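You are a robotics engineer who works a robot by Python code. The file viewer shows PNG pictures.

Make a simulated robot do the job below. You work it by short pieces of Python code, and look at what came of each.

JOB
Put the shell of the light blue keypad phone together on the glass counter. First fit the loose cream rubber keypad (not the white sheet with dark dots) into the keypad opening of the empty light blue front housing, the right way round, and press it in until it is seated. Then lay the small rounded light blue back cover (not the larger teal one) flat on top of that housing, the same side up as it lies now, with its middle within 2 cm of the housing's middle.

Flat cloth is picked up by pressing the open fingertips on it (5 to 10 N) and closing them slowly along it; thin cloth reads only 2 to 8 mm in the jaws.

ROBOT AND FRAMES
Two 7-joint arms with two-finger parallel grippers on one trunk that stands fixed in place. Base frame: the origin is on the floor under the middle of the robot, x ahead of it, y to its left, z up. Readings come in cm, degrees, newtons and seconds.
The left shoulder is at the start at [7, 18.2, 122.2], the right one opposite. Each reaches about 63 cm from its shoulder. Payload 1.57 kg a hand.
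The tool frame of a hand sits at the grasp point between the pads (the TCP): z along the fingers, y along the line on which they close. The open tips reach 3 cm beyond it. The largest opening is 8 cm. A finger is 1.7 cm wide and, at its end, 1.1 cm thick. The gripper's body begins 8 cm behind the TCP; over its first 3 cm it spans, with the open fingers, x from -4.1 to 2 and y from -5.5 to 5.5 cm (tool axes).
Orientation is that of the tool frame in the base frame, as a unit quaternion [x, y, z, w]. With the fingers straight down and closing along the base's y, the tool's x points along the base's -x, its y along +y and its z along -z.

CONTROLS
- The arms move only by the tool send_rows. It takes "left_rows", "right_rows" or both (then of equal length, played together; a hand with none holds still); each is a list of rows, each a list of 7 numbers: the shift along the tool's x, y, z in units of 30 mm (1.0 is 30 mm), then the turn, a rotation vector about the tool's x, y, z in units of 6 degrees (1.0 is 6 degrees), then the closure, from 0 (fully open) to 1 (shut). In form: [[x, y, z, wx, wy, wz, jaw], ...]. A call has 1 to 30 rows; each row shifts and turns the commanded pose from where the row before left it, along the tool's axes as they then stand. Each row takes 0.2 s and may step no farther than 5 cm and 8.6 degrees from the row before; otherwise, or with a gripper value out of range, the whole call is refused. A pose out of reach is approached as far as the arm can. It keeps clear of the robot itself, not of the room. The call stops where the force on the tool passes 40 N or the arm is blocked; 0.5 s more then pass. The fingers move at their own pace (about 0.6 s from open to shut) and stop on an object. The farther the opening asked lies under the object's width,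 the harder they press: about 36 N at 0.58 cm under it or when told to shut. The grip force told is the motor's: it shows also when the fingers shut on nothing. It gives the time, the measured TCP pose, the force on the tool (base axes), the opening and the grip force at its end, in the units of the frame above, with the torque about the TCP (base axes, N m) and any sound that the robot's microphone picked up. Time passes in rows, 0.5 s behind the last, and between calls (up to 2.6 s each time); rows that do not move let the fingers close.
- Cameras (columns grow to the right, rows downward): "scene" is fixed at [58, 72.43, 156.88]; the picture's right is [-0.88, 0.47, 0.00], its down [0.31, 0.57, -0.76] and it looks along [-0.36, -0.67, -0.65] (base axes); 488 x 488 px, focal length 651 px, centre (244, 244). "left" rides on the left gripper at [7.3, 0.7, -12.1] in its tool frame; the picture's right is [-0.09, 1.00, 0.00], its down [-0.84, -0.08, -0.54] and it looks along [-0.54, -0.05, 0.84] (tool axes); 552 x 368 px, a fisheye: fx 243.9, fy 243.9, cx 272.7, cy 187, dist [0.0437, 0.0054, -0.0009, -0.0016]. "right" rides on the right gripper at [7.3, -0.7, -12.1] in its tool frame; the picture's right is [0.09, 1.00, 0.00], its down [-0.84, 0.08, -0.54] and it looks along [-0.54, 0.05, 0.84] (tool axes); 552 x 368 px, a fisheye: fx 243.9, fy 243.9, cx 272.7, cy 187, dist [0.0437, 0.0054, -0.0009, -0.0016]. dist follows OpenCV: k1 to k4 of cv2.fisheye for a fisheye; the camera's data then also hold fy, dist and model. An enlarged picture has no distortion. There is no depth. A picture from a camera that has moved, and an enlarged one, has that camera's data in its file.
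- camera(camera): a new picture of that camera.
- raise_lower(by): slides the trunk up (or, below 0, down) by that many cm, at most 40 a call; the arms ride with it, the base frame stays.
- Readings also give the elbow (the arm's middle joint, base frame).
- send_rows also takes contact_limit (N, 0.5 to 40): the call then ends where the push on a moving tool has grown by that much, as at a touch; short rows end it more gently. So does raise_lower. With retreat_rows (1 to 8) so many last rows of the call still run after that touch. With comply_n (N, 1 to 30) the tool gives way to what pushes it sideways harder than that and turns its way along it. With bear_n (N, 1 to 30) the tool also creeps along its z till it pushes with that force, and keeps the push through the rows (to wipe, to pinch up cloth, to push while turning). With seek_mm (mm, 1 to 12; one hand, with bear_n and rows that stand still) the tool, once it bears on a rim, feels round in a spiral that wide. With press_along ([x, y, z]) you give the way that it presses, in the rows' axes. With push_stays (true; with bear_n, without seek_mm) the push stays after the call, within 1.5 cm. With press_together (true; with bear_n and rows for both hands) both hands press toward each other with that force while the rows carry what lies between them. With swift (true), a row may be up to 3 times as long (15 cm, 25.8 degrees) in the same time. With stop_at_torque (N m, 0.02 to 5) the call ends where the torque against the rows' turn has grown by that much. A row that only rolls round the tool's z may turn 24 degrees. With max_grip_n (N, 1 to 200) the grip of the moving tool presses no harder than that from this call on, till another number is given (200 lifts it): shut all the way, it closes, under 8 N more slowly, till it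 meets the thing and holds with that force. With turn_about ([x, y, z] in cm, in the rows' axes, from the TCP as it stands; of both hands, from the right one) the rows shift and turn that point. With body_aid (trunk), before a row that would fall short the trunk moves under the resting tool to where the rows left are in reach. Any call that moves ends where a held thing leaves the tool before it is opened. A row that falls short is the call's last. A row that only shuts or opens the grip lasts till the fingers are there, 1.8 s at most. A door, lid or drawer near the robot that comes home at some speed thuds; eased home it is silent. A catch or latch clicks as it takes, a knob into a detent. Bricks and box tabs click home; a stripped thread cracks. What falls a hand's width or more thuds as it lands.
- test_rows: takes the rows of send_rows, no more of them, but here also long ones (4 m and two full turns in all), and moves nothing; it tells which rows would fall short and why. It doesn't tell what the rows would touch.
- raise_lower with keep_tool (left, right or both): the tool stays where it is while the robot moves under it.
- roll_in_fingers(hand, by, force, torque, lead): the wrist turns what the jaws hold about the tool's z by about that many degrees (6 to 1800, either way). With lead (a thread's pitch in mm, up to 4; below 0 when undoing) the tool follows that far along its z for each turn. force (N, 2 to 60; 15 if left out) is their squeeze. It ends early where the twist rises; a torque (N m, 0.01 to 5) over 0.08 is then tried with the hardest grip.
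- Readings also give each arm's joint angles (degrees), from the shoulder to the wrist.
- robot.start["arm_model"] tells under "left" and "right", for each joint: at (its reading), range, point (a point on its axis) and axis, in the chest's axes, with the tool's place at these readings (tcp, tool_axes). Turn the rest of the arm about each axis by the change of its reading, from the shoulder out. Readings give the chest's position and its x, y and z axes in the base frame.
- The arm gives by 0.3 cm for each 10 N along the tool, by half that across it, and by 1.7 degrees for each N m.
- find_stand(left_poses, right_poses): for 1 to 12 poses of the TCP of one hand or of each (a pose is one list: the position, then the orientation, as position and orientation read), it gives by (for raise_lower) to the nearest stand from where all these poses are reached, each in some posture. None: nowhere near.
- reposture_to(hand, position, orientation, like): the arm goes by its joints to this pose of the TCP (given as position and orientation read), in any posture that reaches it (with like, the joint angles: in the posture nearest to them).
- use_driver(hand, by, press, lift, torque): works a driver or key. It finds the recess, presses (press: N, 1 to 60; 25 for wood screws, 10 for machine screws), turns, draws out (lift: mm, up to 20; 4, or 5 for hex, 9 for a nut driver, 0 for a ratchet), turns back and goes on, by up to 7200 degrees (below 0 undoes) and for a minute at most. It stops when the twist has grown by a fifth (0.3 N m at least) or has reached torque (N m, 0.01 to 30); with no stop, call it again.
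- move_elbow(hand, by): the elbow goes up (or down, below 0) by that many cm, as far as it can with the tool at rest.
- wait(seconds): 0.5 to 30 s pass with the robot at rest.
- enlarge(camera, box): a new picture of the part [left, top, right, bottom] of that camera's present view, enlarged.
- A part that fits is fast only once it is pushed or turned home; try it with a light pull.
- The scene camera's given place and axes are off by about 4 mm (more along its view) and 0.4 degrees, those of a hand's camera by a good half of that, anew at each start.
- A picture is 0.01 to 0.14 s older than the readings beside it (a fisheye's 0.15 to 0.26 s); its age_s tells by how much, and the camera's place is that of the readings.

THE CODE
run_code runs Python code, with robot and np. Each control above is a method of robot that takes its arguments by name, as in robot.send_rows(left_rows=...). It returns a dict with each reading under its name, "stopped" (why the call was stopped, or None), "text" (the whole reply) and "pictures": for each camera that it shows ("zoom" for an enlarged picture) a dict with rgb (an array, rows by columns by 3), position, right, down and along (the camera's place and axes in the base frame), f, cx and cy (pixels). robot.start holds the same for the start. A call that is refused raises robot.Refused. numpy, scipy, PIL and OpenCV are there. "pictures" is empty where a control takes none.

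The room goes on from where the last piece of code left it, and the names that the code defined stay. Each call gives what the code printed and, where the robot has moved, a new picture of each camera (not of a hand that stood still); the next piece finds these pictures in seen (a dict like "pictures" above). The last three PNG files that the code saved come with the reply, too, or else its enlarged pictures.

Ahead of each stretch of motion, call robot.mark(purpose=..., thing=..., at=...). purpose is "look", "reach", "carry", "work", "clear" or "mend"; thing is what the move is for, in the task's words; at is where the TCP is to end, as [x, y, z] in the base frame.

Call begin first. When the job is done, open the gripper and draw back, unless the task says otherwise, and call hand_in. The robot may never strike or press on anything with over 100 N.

Request:
begin()

```text
The code runs in /workdir/runs/start0.
t: 0.0
left_position: [18.24, 21.24, 119.58]
left_orientation: [0.0, 1.0, 0.0, -0.001]
left_force: [-0.2, 0.9, -0.9]
left_wrist_torque: [0.01, 0.05, 0.0]
left_finger_gap: 8.0
left_gripper_force: 0.1
left_joint angles: [20.4, 127.2, 28.1, 130.8, -29.9, 97.3, -132.1]
left_elbow: [3.63, 34.81, 136.23]
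right_position: [27.81, 1.26, 119.75]
right_orientation: [0.0, 1.0, 0.0, -0.001]
right_force: [-0.2, 0.2, -0.1]
right_wrist_torque: [-0.02, -0.01, 0.02]
right_finger_gap: 7.99
right_gripper_force: 0.1
right_joint angles: [129.4, 6.2, -87.0, 86.0, -51.1, 98.8, -96.0]
right_elbow: [23.73, -18.56, 136.26]
trunk travel left (down, up): [-86.0, 8.0]
chest position: [0.22, 0.14, 122.2]
chest axes: [[1.0, 0.0, -0.0014], [0.0, 1.0, -0.0013], [0.0014, 0.0013, 1.0]]
at 0 s; pictures: scene, right, left
```

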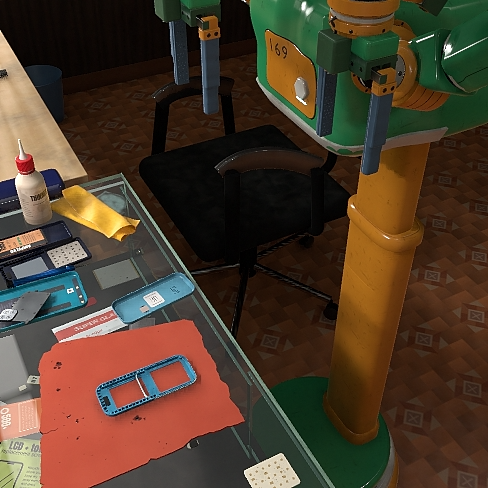

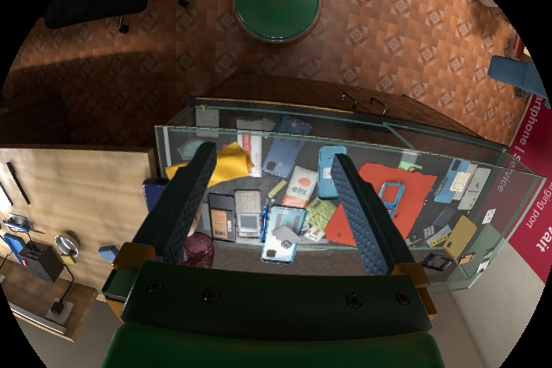

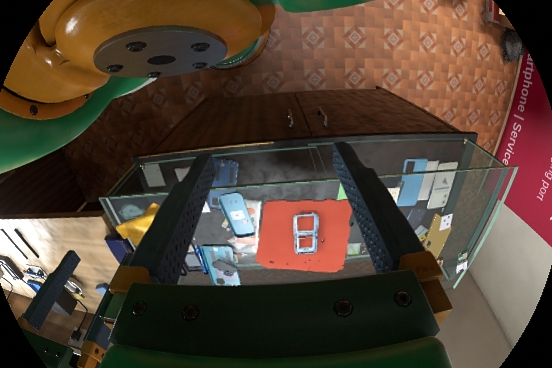

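```python
import cv2, json
from PIL import Image
print(robot.start.keys())
for k,p in robot.start['pictures'].items():
    print(k,{a:b for a,b in p.items() if a!='rgb'})
print(robot.start['arm_model'])
z1=robot.enlarge(camera='scene',box=[85,330,215,440])
z2=robot.enlarge(camera='scene',box=[230,428,310,488])
z3=robot.enlarge(camera='scene',box=[95,250,215,350])
print(z1['text'])
```

```text
dict_keys(['stopped', 'text', 't', 'left_position', 'left_orientation', 'left_force', 'left_wrist_torque', 'left_finger_gap', 'left_gripper_force', 'left_joint angles', 'left_elbow', 'right_position', 'right_orientation', 'right_force', 'right_wrist_torque', 'right_finger_gap', 'right_gripper_force', 'right_joint angles', 'right_elbow', 'trunk travel left (down, up)', 'chest position', 'chest axes', 'pictures', 'arm_model'])
scene {'position': array([ 58.  ,  72.43, 156.88]), 'right': array([-0.8819,  0.4715,  0.    ]), 'down': array([ 0.3071,  0.5744, -0.7588]), 'along': array([-0.3577, -0.6692, -0.6513]), 'f': 650.9, 'cx': 244.0, 'cy': 244.0, 'age_s': 0.104}
right {'position': array([ 20.58,   0.46, 131.71]), 'right': array([-0.0904,  0.9959, -0.    ]), 'down': array([0.8375, 0.076 , 0.5412]), 'along': array([ 0.539 ,  0.0489, -0.841 ]), 'f': 243.9, 'cx': 272.7, 'cy': 187.0, 'fy': 243.9, 'dist': array([ 0.0437,  0.0054, -0.0009, -0.0016]), 'model': 'fisheye', 'age_s': 0.203}
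left {'position': array([ 11.01,  21.98, 131.74]), 'right': array([ 0.0906,  0.9959, -0.0011]), 'down': array([ 0.837 , -0.0755,  0.5421]), 'along': array([ 0.5398, -0.0501, -0.8403]), 'f': 243.9, 'cx': 272.7, 'cy': 187.0, 'fy': 243.9, 'dist': array([ 0.0437,  0.0054, -0.0009, -0.0016]), 'model': 'fisheye', 'age_s': 0.194}
{'left': {'at': [20.42, 127.24, 28.08, 130.82, -29.91, 97.35, -132.09], 'range': [[-66.0, 170.0], [-23.0, 147.0], [-147.0, 147.0], [2.0, 144.0], [-164.0, 164.0], [-115.0, 115.0], [-172.0, 172.0]], 'point': [[6.83, 12.82, 0.01], [6.83, 18.04, 0.01], [5.44, 23.26, 3.73], [3.75, 34.77, 13.89], [8.7, 30.96, 16.65], [17.81, 20.86, 18.4], [17.82, 20.87, 12.9]], 'axis': [[0.0, -1.0, -0.0013], [0.9366, -0.0005, 0.3503], [0.212, -0.7953, -0.5679], [0.6869, 0.5346, -0.4923], [-0.6646, 0.7361, -0.1279], [0.742, 0.6704, 0.0025], [-0.0018, -0.0016, 1.0]], 'slides': [False, False, False, False, False, False, False], 'tcp': [17.85, 20.9, -2.6], 'tool_axes': [[-1.0, -0.0001, -0.0018], [-0.0001, 1.0, 0.0016], [0.0018, 0.0016, -1.0]]}, 'right': {'at': [129.35, 6.23, -86.98, 86.05, -51.07, 98.75, -95.99], 'range': [[-66.0, 170.0], [-23.0, 147.0], [-147.0, 147.0], [2.0, 144.0], [-164.0, 164.0], [-115.0, 115.0], [-172.0, 172.0]], 'point': [[6.83, -13.14, -0.03], [6.83, -18.36, -0.03], [11.86, -19.08, 4.1], [23.71, -18.53, 14.0], [26.08, -12.59, 16.39], [27.49, 0.88, 18.5], [27.5, 0.89, 13.0]], 'axis': [[0.0, -1.0, -0.0013], [0.6352, 0.001, -0.7724], [0.7678, -0.1094, 0.6313], [-0.6387, -0.0534, 0.7676], [0.103, 0.9827, 0.1541], [-0.9945, 0.1045, -0.0016], [0.0018, 0.0018, -1.0]], 'slides': [False, False, False, False, False, False, False], 'tcp': [27.53, 0.92, -2.5], 'tool_axes': [[-1.0, 0.0001, -0.0018], [0.0001, 1.0, 0.0018], [0.0018, 0.0018, -1.0]]}}
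3.75 times; it has an f, cx and cy of its own
at 0 s; pictures: 002_zoom.png, 003_zoom.png, 004_zoom.png
```

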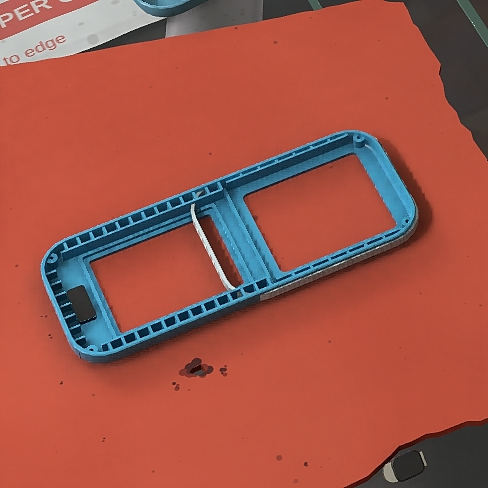

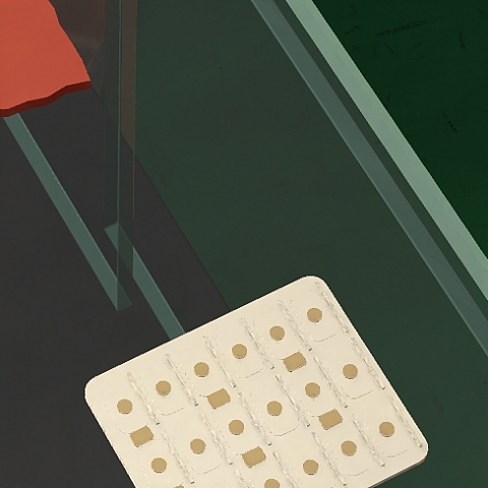

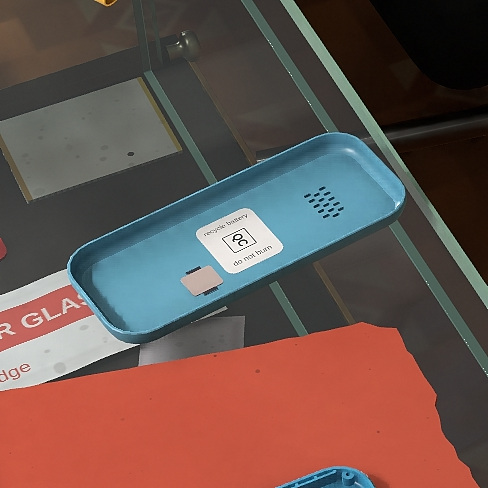

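```python
S0=robot.start['pictures']
zl1=robot.enlarge(camera='left',box=[260,195,355,275])
zl2=robot.enlarge(camera='left',box=[330,140,460,260])
zr1=robot.enlarge(camera='right',box=[350,135,470,245])
for z in (zl1,zl2,zr1,z1): print({a:b for a,b in z['pictures']['zoom'].items() if a!='rgb'}, z['pictures']['zoom']['rgb'].shape)
```

```text
{'position': array([ 11.01,  21.98, 131.74]), 'right': array([ 0.0906,  0.9959, -0.0011]), 'down': array([ 0.837 , -0.0755,  0.5421]), 'along': array([ 0.5398, -0.0501, -0.8403]), 'f': 1322.9, 'cx': 71.4, 'cy': -2.8, 'age_s': 0.194} (552, 552, 3)
{'position': array([ 11.01,  21.98, 131.74]), 'right': array([ 0.0906,  0.9959, -0.0011]), 'down': array([ 0.837 , -0.0755,  0.5421]), 'along': array([ 0.5398, -0.0501, -0.8403]), 'f': 765.3, 'cx': -182.9, 'cy': 223.0, 'age_s': 0.194} (552, 552, 3)
{'position': array([ 20.58,   0.46, 131.71]), 'right': array([-0.0904,  0.9959, -0.    ]), 'down': array([0.8375, 0.076 , 0.5412]), 'along': array([ 0.539 ,  0.0489, -0.841 ]), 'f': 791.4, 'cx': -258.3, 'cy': 263.0, 'age_s': 0.203} (552, 552, 3)
{'position': array([ 58.  ,  72.43, 156.88]), 'right': array([-0.8819,  0.4715,  0.    ]), 'down': array([ 0.3071,  0.5744, -0.7588]), 'along': array([-0.3577, -0.6692, -0.6513]), 'f': 2443.5, 'cx': 596.9, 'cy': -285.3, 'age_s': 0.104} (488, 488, 3)
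at 0 s; pictures: 005_zoom.png, 006_zoom.png, 007_zoom.png
```

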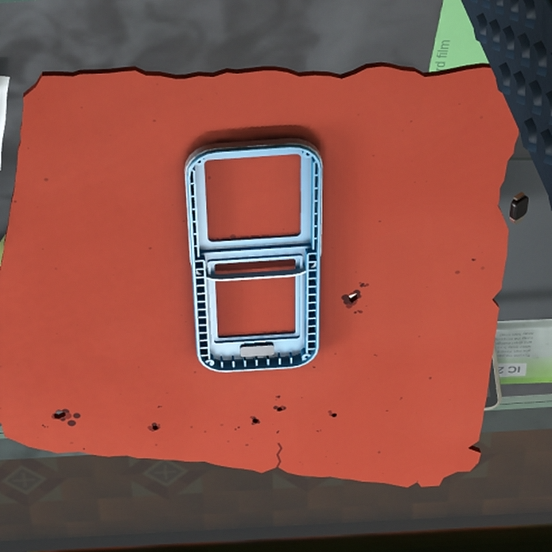

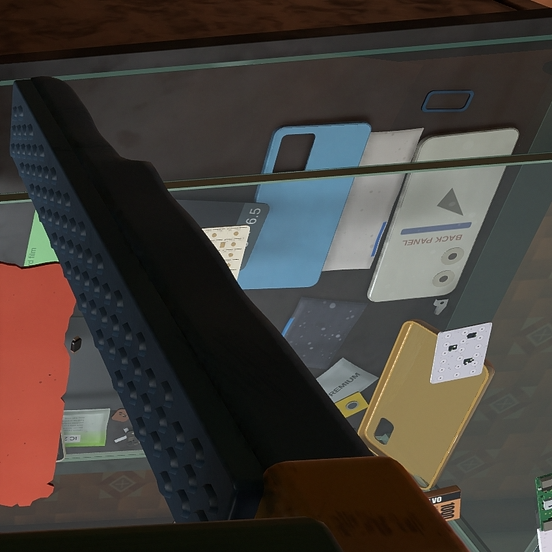

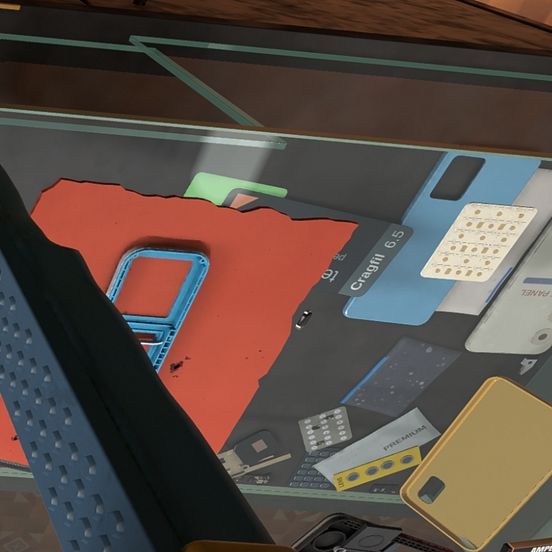

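```python
def Z(r): return r['pictures']['zoom']
def ray(p,u,v):
    if p.get('model')=='fisheye':
        K=np.array([[p['f'],0,p['cx']],[0,p['fy'],p['cy']],[0,0,1.]])
        x,y=cv2.fisheye.undistortPoints(np.array([[[u,v]]],float),K,np.array(p['dist']))[0,0]
    else:
        x,y=(u-p['cx'])/p['f'],(v-p['cy'])/p['f']
    d=np.array(p['along'])+x*np.array(p['right'])+y*np.array(p['down'])
    return np.array(p['position'],float),d/np.linalg.norm(d)
def onz(p,u,v,z):
    o,d=ray(p,u,v); return o+d*(z-o[2])/d[2]
def tri(obs):
    A=np.zeros((3,3));b=np.zeros(3)
    rs=[ray(*o) for o in obs]
    for o,d in rs:
        M=np.eye(3)-np.outer(d,d);A+=M;b+=M@o
    X=np.linalg.solve(A,b)
    return X,[round(float(np.linalg.norm(np.cross(X-o,d))),2) for o,d in rs]
def proj(p,X):
    X=np.atleast_2d(np.array(X,float))-p['position']
    c=np.stack([X@p['right'],X@p['down'],X@p['along']],1)
    if p.get('model')=='fisheye':
        K=np.array([[p['f'],0,p['cx']],[0,p['fy'],p['cy']],[0,0,1.]])
        return cv2.fisheye.distortPoints((c[:,:2]/c[:,2:])[None],K,np.array(p['dist']))[0]
    return c[:,:2]/c[:,2:]*p['f']+[p['cx'],p['cy']]
def save(p,name,s=1):
    im=p['rgb'] if isinstance(p,dict) else p
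    im=np.ascontiguousarray(im).astype(np.uint8)
    if s!=1: im=cv2.resize(im,None,fx=s,fy=s,interpolation=cv2.INTER_CUBIC)
    Image.fromarray(im).save(name)
np.set_printoptions(precision=2,suppress=True)
zr2=robot.enlarge(camera='right',box=[440,160,484,204])
zs2=robot.enlarge(camera='scene',box=[236,420,304,488])
zs1=robot.enlarge(camera='scene',box=[90,335,205,440])
save(Z(zr2),'a.png',2);save(Z(zs2),'b.png',2);save(Z(zs1),'c.png',2)
```

```text
at 0 s; pictures: a.png, b.png, c.png
```

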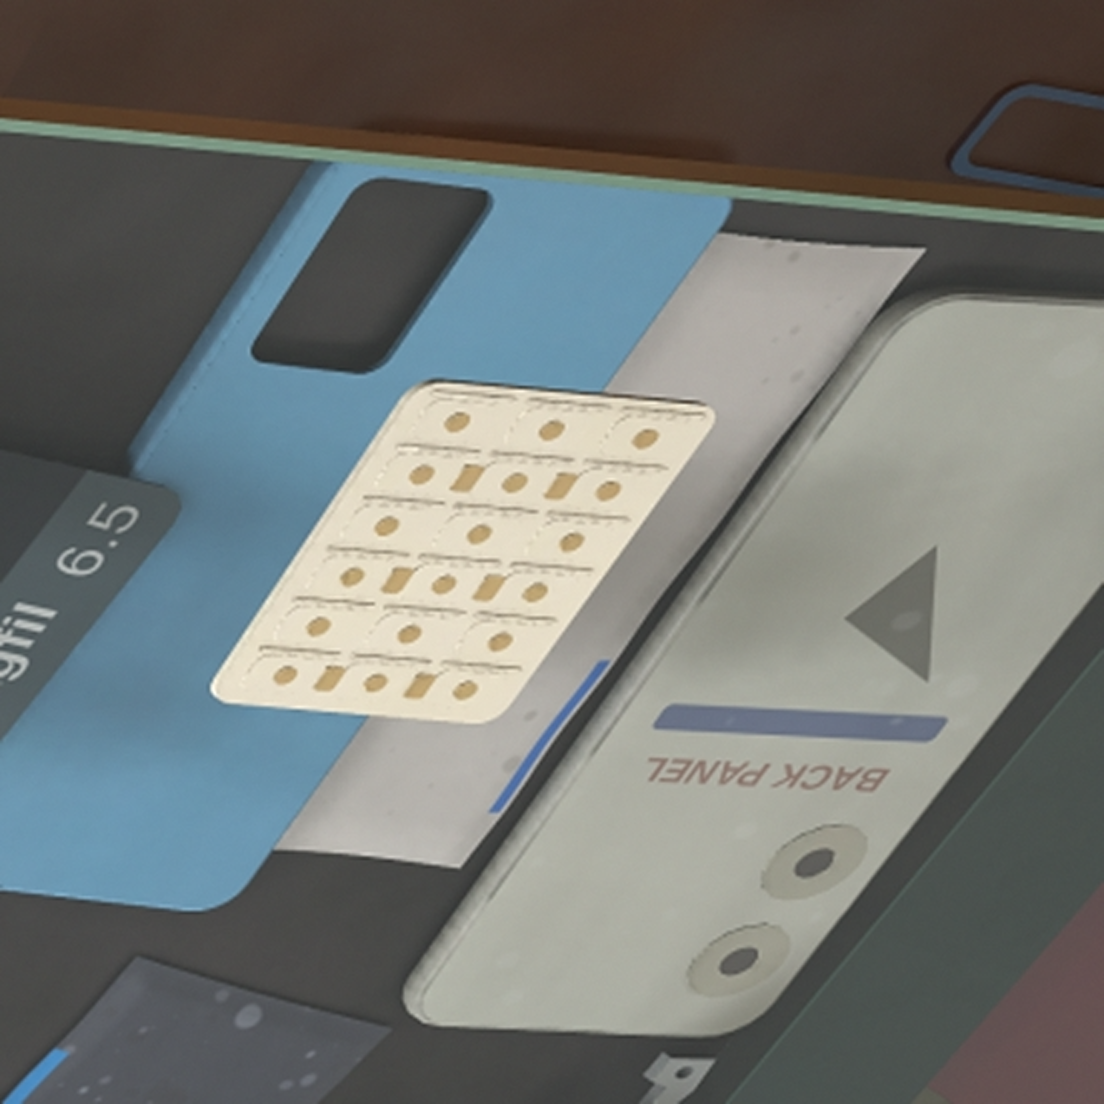

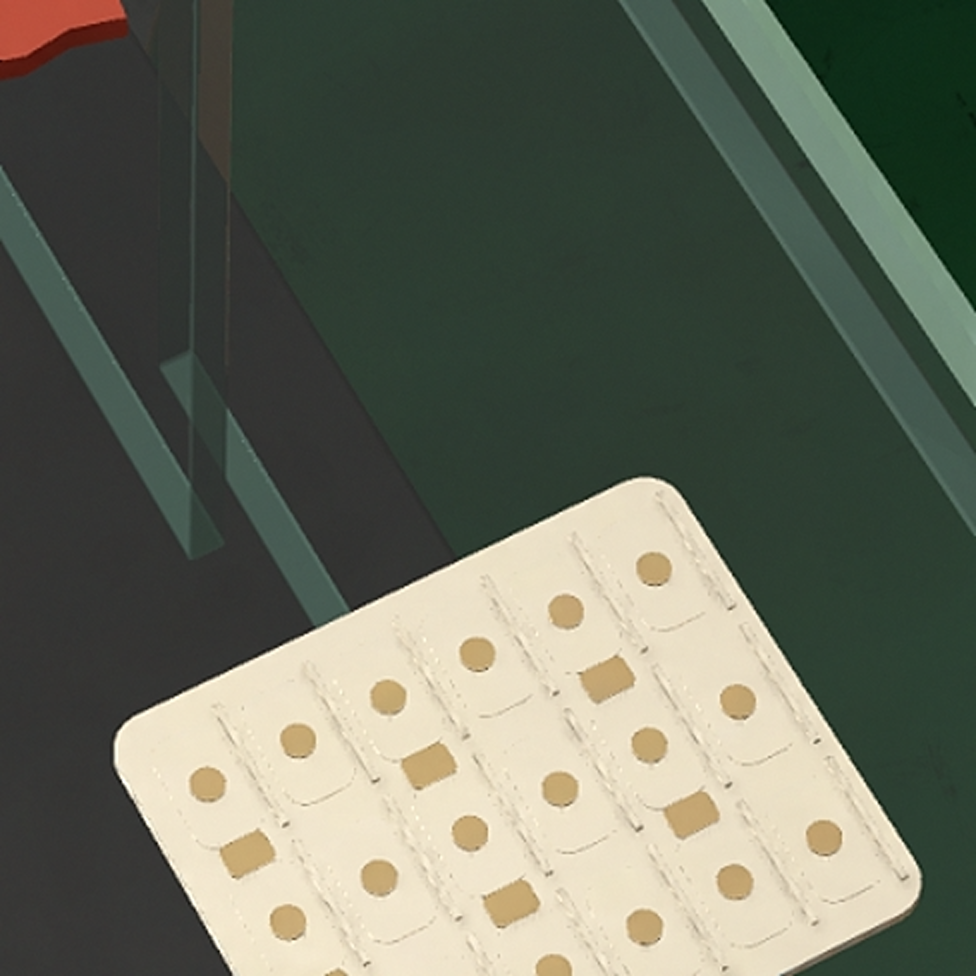

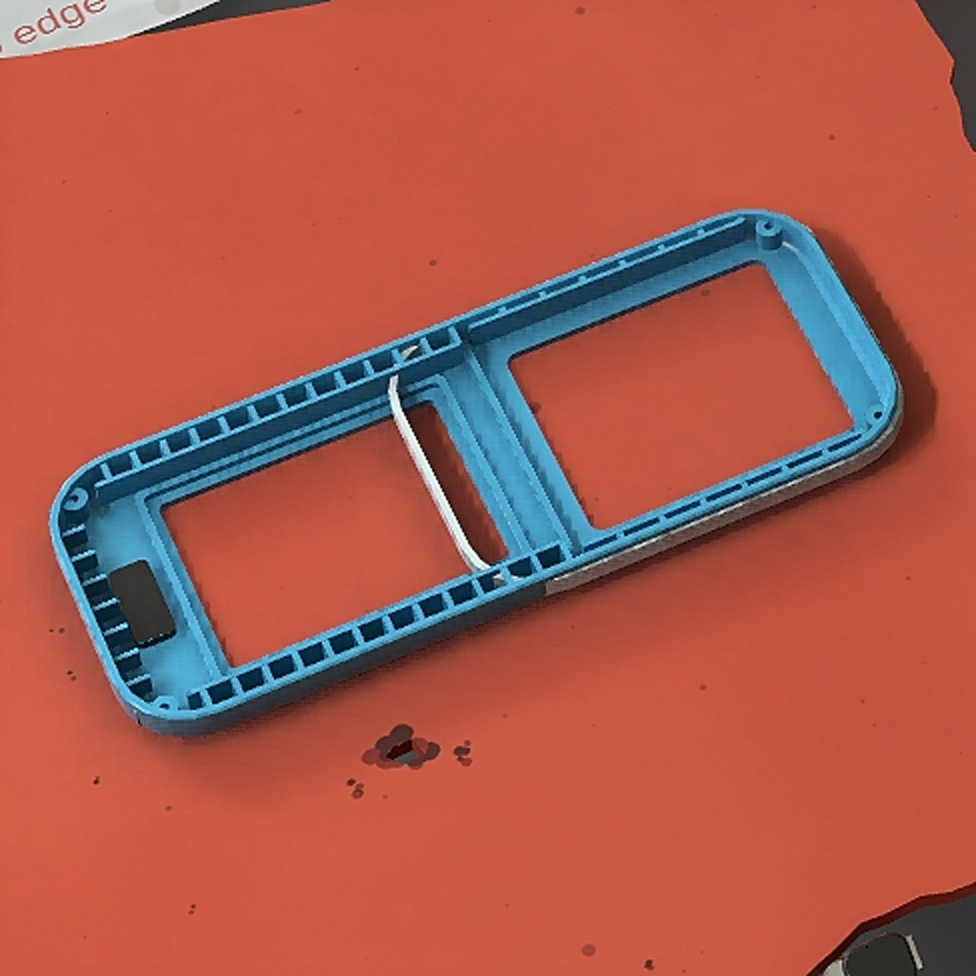

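```python
def h(u,v,s=2): return ((u+0.5)/s-0.5,(v+0.5)/s-0.5)
R=Z(zr2);S=Z(zs2)
pairs=[((457,421),(653,568)),((551,430),(738,702)),((645,438),(823,838)),((285,675),(207,784)),((375,683),(288,922)),((386,526),(477,654)),((479,534),(560,789)),((571,542),(644,927))]
for a,b in pairs:
    print(tri([(R,*h(*a)),(S,*h(*b))]))
L=Z(zl1);S=Z(zs1)
print('housing')
for a,b in [((205,158),(767,261)),((301,154),(853,430)),((208,241),(505,356)),((300,237),(594,532)),((218,336),(160,506)),((351,297),(400,748)),((257,350),(141,600))]:
    print(tri([(L,*a),(S,*h(*b))]))
```

```text
(array([37.18, 41.3 , 94.91]), [0.26, 0.26])
(array([37.19, 42.53, 94.92]), [0.26, 0.26])
(array([37.2 , 43.74, 94.92]), [0.25, 0.25])
(array([40.9 , 41.27, 94.94]), [0.26, 0.26])
(array([40.9 , 42.48, 94.95]), [0.27, 0.27])
(array([38.67, 41.29, 94.92]), [0.26, 0.26])
(array([38.67, 42.51, 94.93]), [0.26, 0.26])
(array([38.68, 43.72, 94.94]), [0.26, 0.26])
housing
(array([41.25, 24.18, 95.35]), [0.37, 0.37])
(array([41.4 , 27.53, 95.37]), [0.32, 0.32])
(array([45.15, 24.12, 95.46]), [0.34, 0.34])
(array([45.22, 27.49, 95.5 ]), [0.34, 0.34])
(array([50.21, 24.31, 95.46]), [0.31, 0.31])
(array([48.71, 29.42, 95.34]), [0.27, 0.27])
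(array([50.96, 25.79, 95.62]), [0.3, 0.3])
at 0 s; pictures: none, as the robot has not moved
```

```python
def rect(p,cx,cy,z,half=4,ppc=120,grid=True):
    n=int(2*half*ppc)
    # image right = +y, image down = +x
    ys=cy+(np.arange(n)-n/2)/ppc; xs=cx+(np.arange(n)-n/2)/ppc
    Y,X=np.meshgrid(ys,xs)
    uv=proj(p,np.stack([X.ravel(),Y.ravel(),np.full(X.size,z)],1)).reshape(n,n,2).astype(np.float32)
    im=cv2.remap(np.ascontiguousarray(p['rgb']).astype(np.uint8),uv[...,0],uv[...,1],cv2.INTER_CUBIC)
    if grid:
        for k in range(int(np.ceil(cy-half)),int(cy+half)+1):
            c=int(round((k-cy)*ppc+n/2)); cv2.line(im,(c,0),(c,14),(255,255,0),1); cv2.putText(im,str(k),(c+2,26),0,0.45,(255,255,0),1)
            for j in range(int(np.ceil(cx-half)),int(cx+half)+1):
                r=int(round((j-cx)*ppc+n/2)); cv2.drawMarker(im,(c,r),(0,255,0),cv2.MARKER_CROSS,7,1)
        for j in range(int(np.ceil(cx-half)),int(cx+half)+1):
            r=int(round((j-cx)*ppc+n/2)); cv2.putText(im,str(j),(2,r-2),0,0.45,(255,255,0),1)
    return im
save(rect(Z(zr2),39,42.5,94.93,3.5),'a.png')
save(rect(Z(zs1),43.5,26,95.4,4),'b.png')
zl3=robot.enlarge(camera='left',box=[284,210,330,256])
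save(rect(Z(zl3),46,26,95.4,7,70),'c.png')
```

```text
at 0 s; pictures: a.png, b.png, c.png
```

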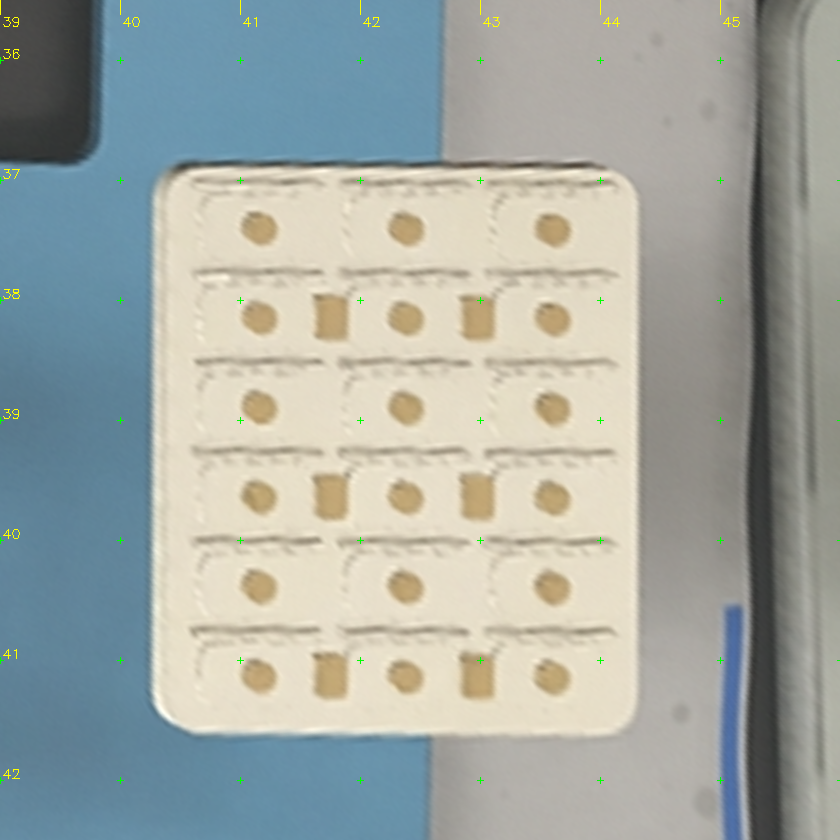

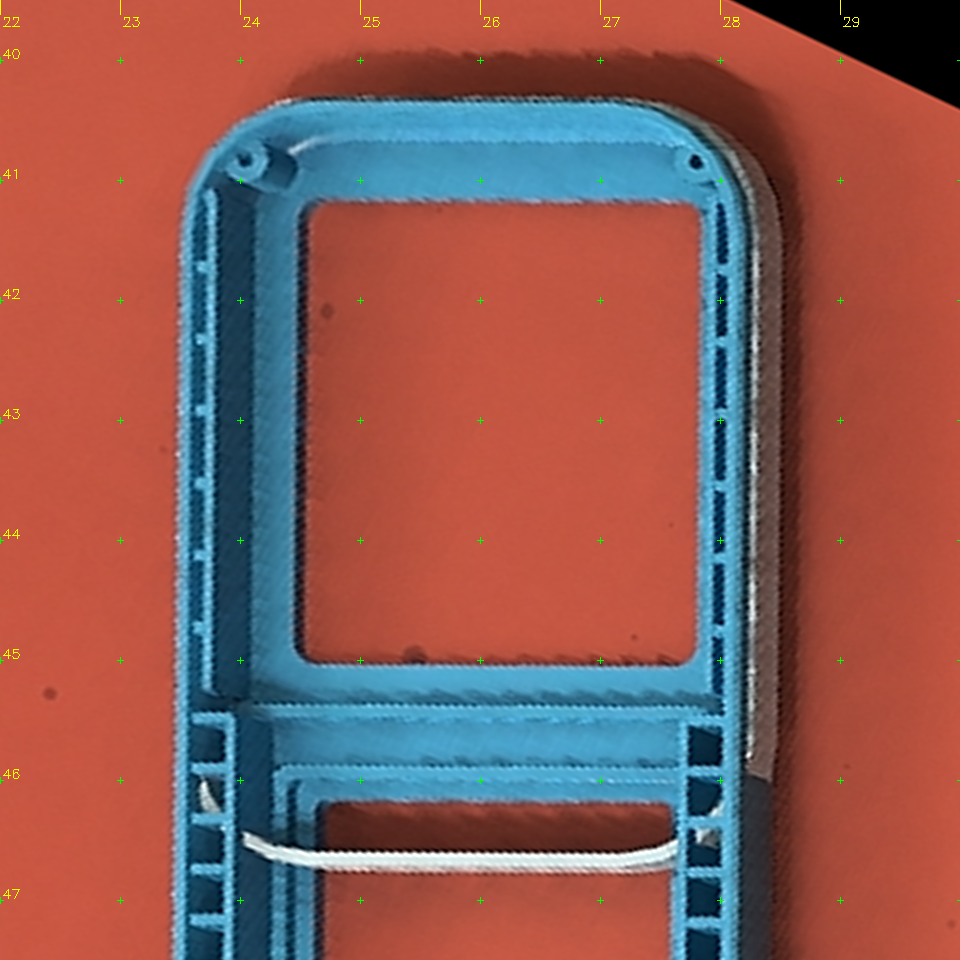

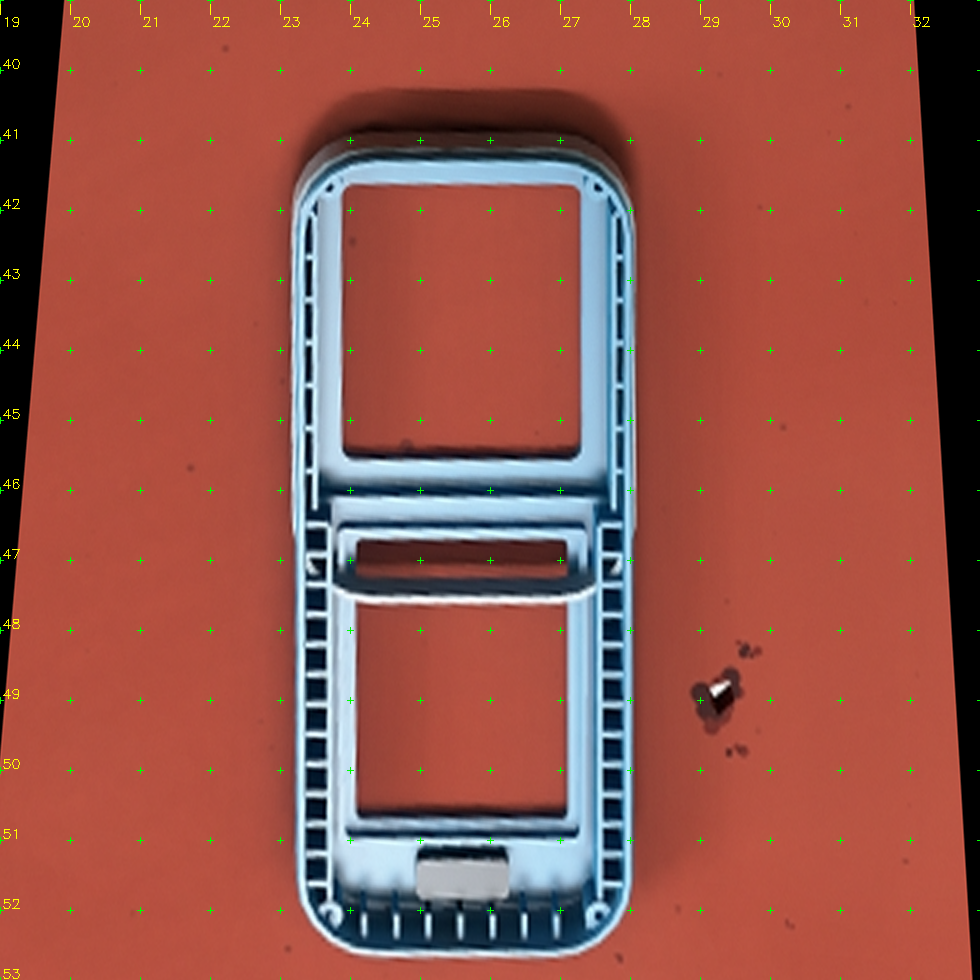

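```python
zl4=robot.enlarge(camera='left',box=[210,187,264,241])
zl5=robot.enlarge(camera='left',box=[368,180,408,220])
zr3=robot.enlarge(camera='right',box=[300,140,364,204])
zr4=robot.enlarge(camera='right',box=[370,175,416,221])
zs3=robot.enlarge(camera='scene',box=[105,253,200,348])
save(Z(zl4),'a.png',2);save(Z(zr3),'b.png',2);save(Z(zs3),'c.png',2)
```

```text
at 0 s; pictures: a.png, b.png, c.png
```

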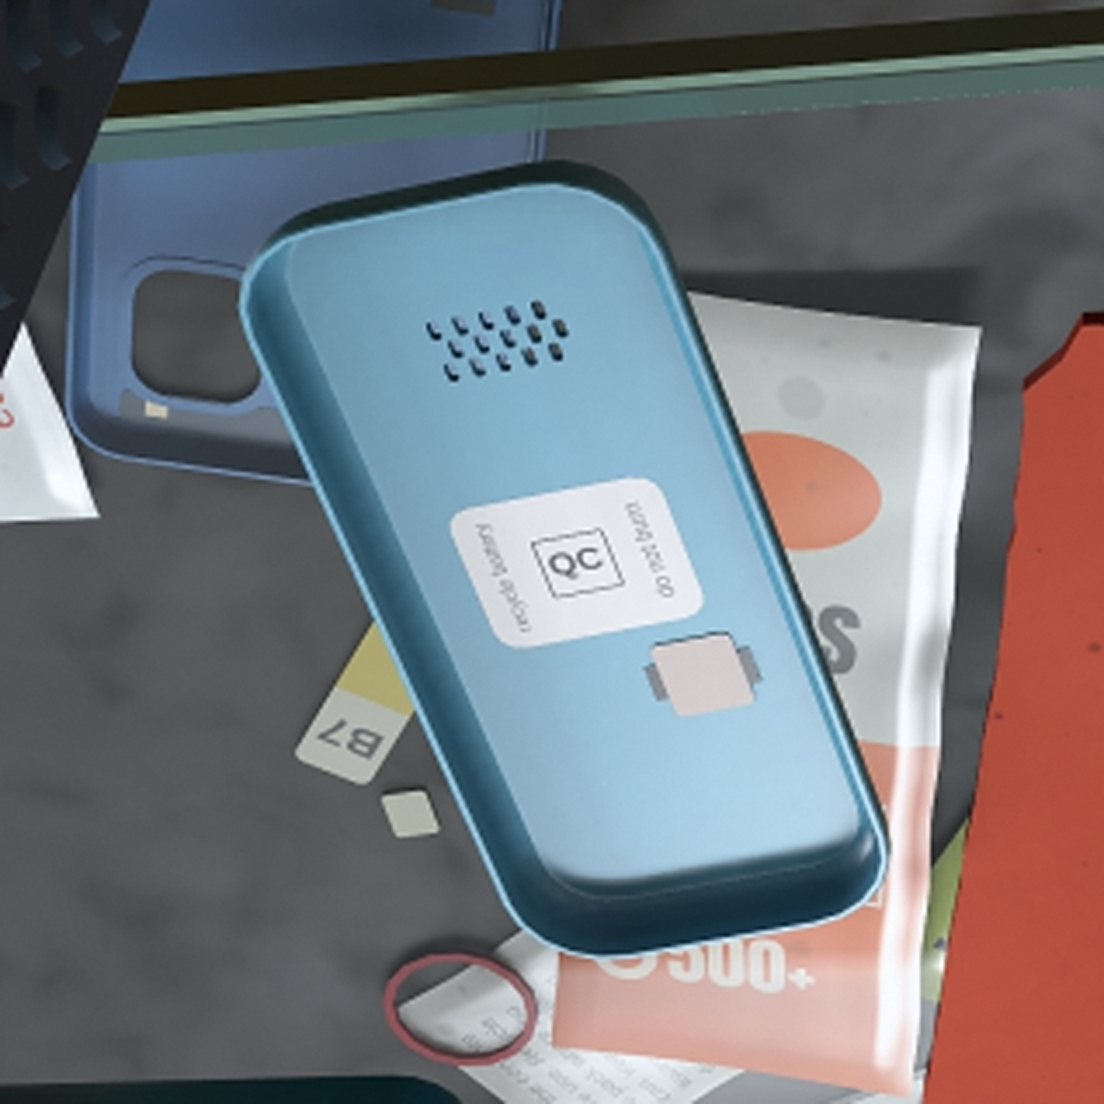

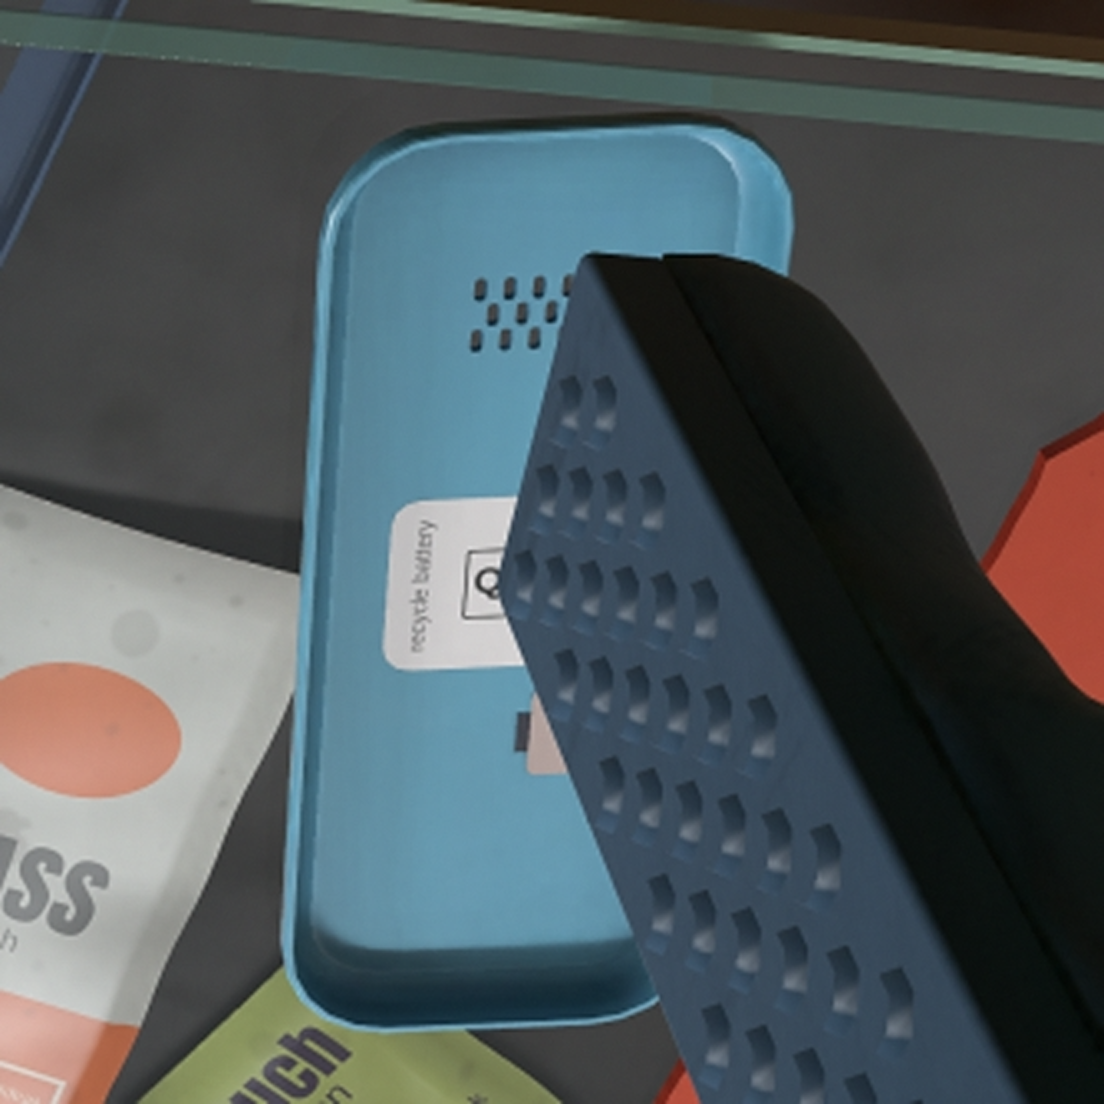

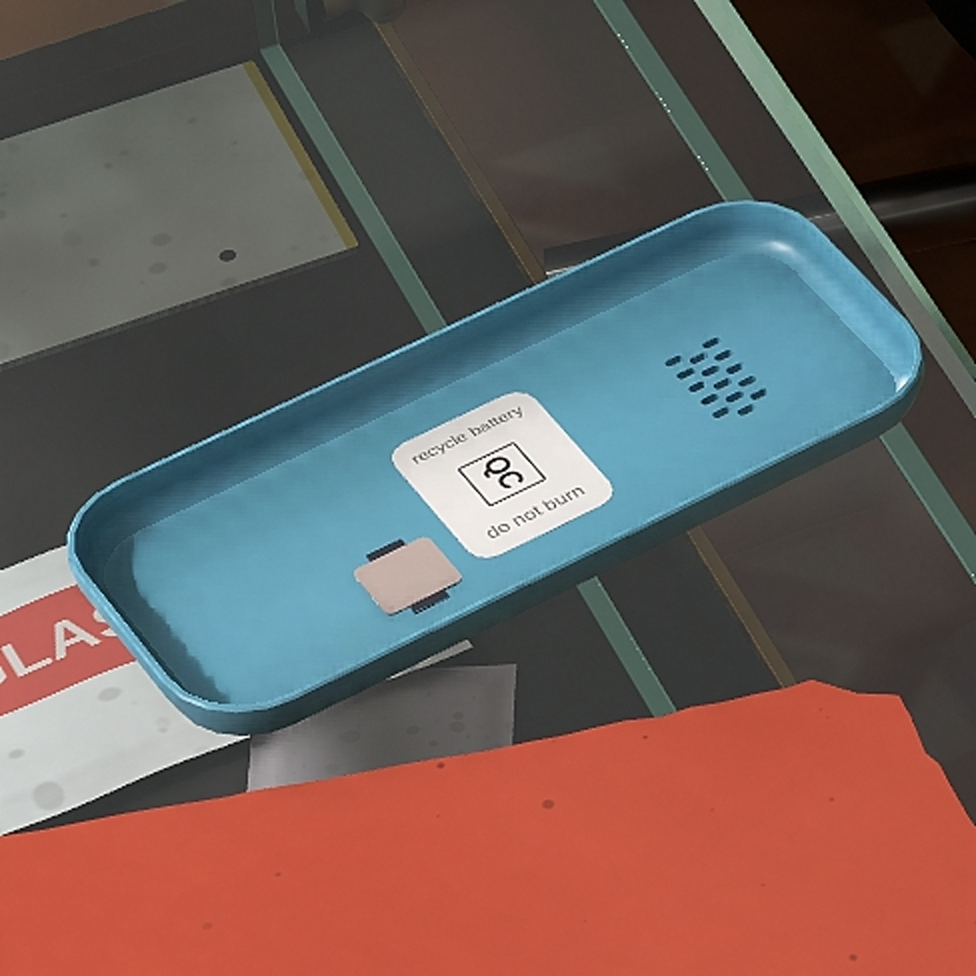

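```python
L=Z(zl4);R=Z(zr3);S=Z(zs3)
pts=[((434,331),(480,289),(711,343)),((451,373),(476,340),(673,360)),((531,541),(466,551),(514,442)),((553,600),(462,619),(458,467))]
for l,r,s in pts:
    o=[(L,*h(*l)),(R,*h(*r)),(S,*h(*s))]
    print(tri(o),tri(o[:2]),tri(o[1:]),tri(o[::2]))
save(rect(L,41,10,95.8,7,70),'a.png')
save(rect(S,41,10,95.8,7,70),'b.png')
save(Z(zl5),'c.png',2)
from scipy.spatial.transform import Rotation as Ro, Slerp
DOWN=Ro.from_quat([0,1,0,0])
def yaw(a): return Ro.from_euler('z',a,degrees=True)*DOWN
q=[0,1,0,0]
print(robot.find_stand(left_poses=[[39.2,42.4,98]+q,[39.2,42.4,104]+q,[43.2,25.8,99]+q,[46.5,25.8,99]+q,[46.5,25.8,106]+q,[41,10,98]+q])['text'])
print(robot.find_stand(right_poses=[[46.5,25.8,99]+q,[41,10,98]+q])['text'])
```

```text
(array([36.8 , 11.59, 95.  ]), [0.35, 0.21, 0.54]) (array([36.91, 11.4 , 95.24]), [0.07, 0.07]) (array([36.72, 11.67, 94.76]), [0.36, 0.36]) (array([36.7 , 11.76, 95.14]), [0.43, 0.43])
(array([37.37, 11.67, 95.01]), [0.35, 0.21, 0.53]) (array([37.48, 11.48, 95.25]), [0.08, 0.08]) (array([37.29, 11.74, 94.78]), [0.35, 0.35]) (array([37.27, 11.84, 95.16]), [0.43, 0.43])
(array([39.81, 12.12, 95.03]), [0.33, 0.23, 0.53]) (array([39.96, 11.93, 95.19]), [0.07, 0.07]) (array([39.73, 12.17, 94.81]), [0.37, 0.37]) (array([39.69, 12.3 , 95.18]), [0.42, 0.42])
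(array([40.63, 12.24, 95.08]), [0.34, 0.22, 0.53]) (array([40.76, 12.05, 95.27]), [0.09, 0.09]) (array([40.55, 12.29, 94.85]), [0.36, 0.36]) (array([40.52, 12.42, 95.23]), [0.42, 0.42])
by: None
by: None
at 0 s; pictures: scene, a.png, b.png, c.png
```

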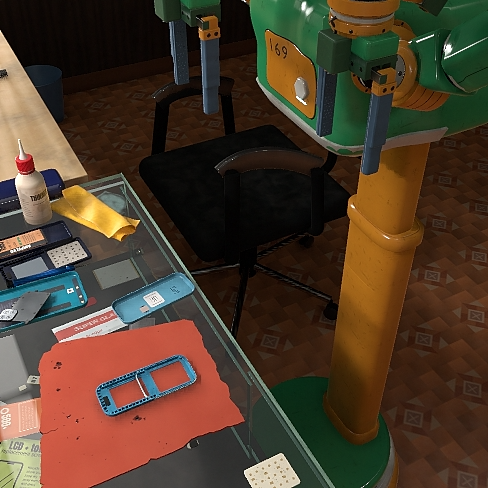

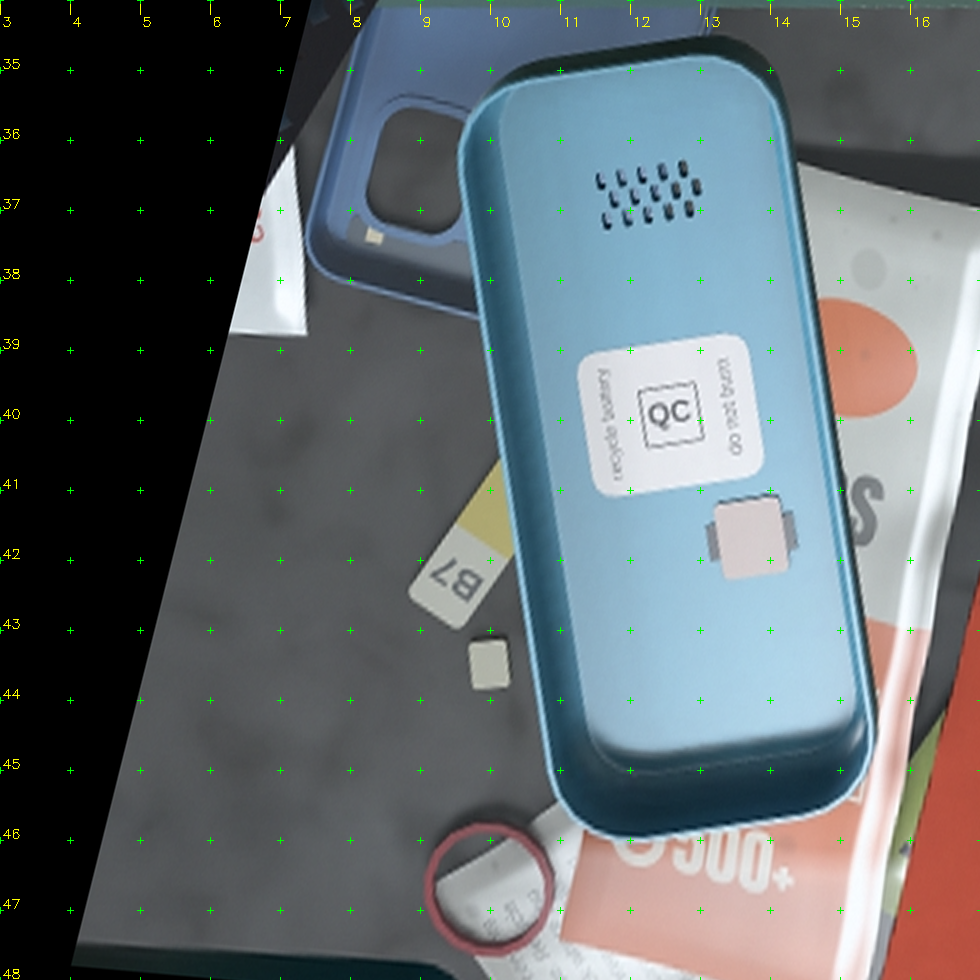

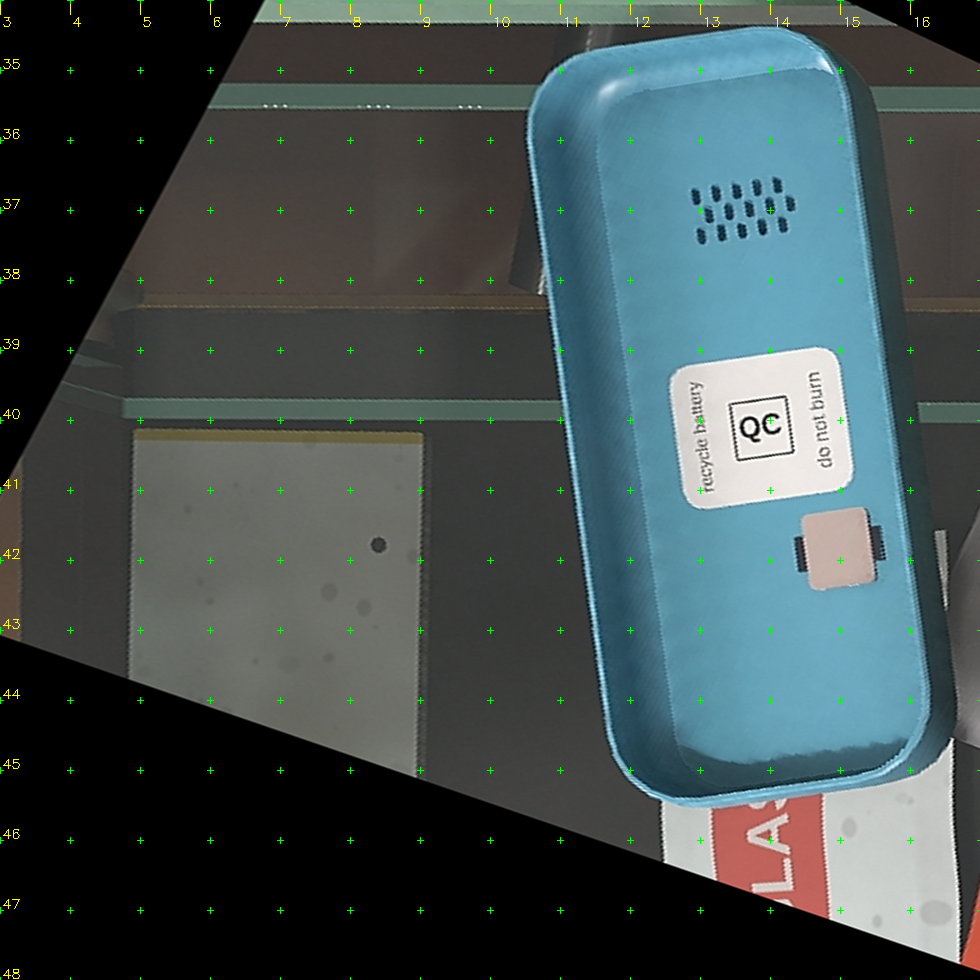

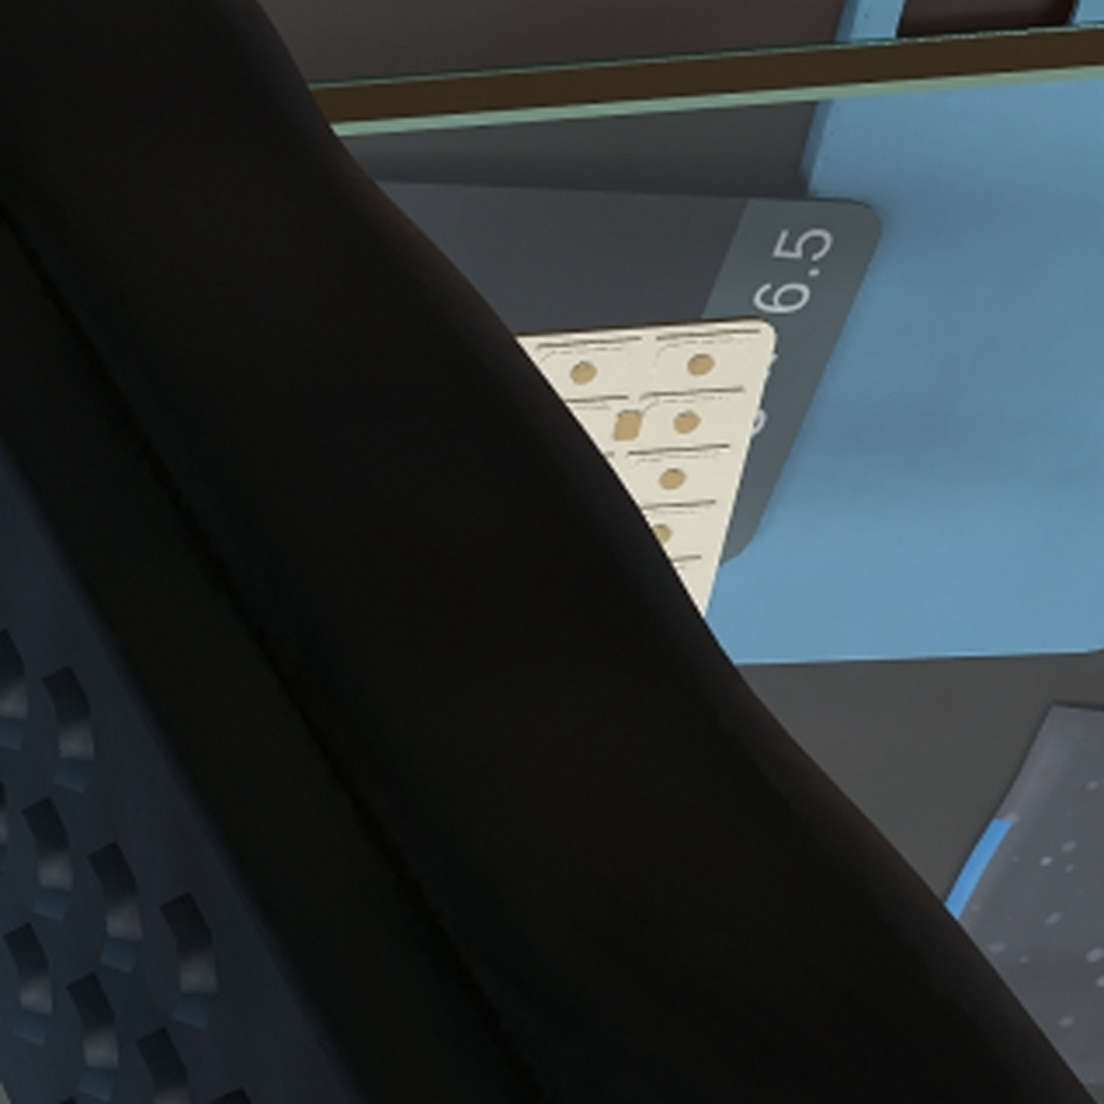

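```python
state={'left':(np.array(robot.start['left_position']),Ro.from_quat(robot.start['left_orientation'])),
       'right':(np.array(robot.start['right_position']),Ro.from_quat(robot.start['right_orientation']))}
def rows_from(p0,R0,poses):
    out=[]
    for p,Rr,j in poses:
        d=R0.inv().apply(np.array(p)-p0)/3.0
        w=(R0.inv()*Rr).as_rotvec(degrees=True)/6.0
        out.append([*map(float,d),*map(float,w),float(j)]); p0,R0=np.array(p,float),Rr
    return out
for P in [[39.2,42.4,98],[39.2,42.4,104],[43.4,25.8,99],[43.4,25.8,103],[45,25.8,98.3],[46.5,25.8,99],[46.5,25.8,103],[40.3,12.6,98]]:
    r=robot.test_rows(left_rows=rows_from(*state['left'],[(P,DOWN,0)]))
    print(P,r['text'],'|',robot.find_stand(left_poses=[P+q])['text'])
```

```text
[39.2, 42.4, 98] left hand would fall short: row 1 (row 1: joint 1, 7 at its end (1 is at the shoulder); short by 7.0 cm and 0.0 degrees; another posture of the arm reaches the last pose; with body_aid the robot looks for a place from which the rows are in reach) | by: None
[39.2, 42.4, 104] left hand would fall short: row 1 (row 1: joint 7 at its end (1 is at the shoulder); short by 6.9 cm and 0.0 degrees; another posture of the arm reaches the last pose; with body_aid the robot looks for a place from which the rows are in reach) | by: None
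[43.4, 25.8, 99] every row is in reach | by: 0.0
[43.4, 25.8, 103] every row is in reach | by: 0.0
[45, 25.8, 98.3] left hand would fall short: row 1 (row 1: joint 1, 2 at its end (1 is at the shoulder); short by 1.7 cm and 0.0 degrees; another posture of the arm reaches the last pose; with body_aid the robot looks for a place from which the rows are in reach) | by: 0.0
[46.5, 25.8, 99] left hand would fall short: row 1 (row 1: joint 1, 2 at its end (1 is at the shoulder); short by 2.8 cm and 0.0 degrees; another posture of the arm reaches the last pose; with body_aid the robot looks for a place from which the rows are in reach) | by: None
[46.5, 25.8, 103] left hand would fall short: row 1 (row 1: joint 1, 2 at its end (1 is at the shoulder); short by 1.6 cm and 0.0 degrees; another posture of the arm reaches the last pose; with body_aid the robot looks for a place from which the rows are in reach) | by: None
[40.3, 12.6, 98] left hand would fall short: row 1 (row 1: joint 1, 2 at its end (1 is at the shoulder); short by 4.3 cm and 0.0 degrees; another posture of the arm reaches the last pose; with body_aid the robot looks for a place from which the rows are in reach) | by: 0.0
at 0 s; pictures: scene
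```

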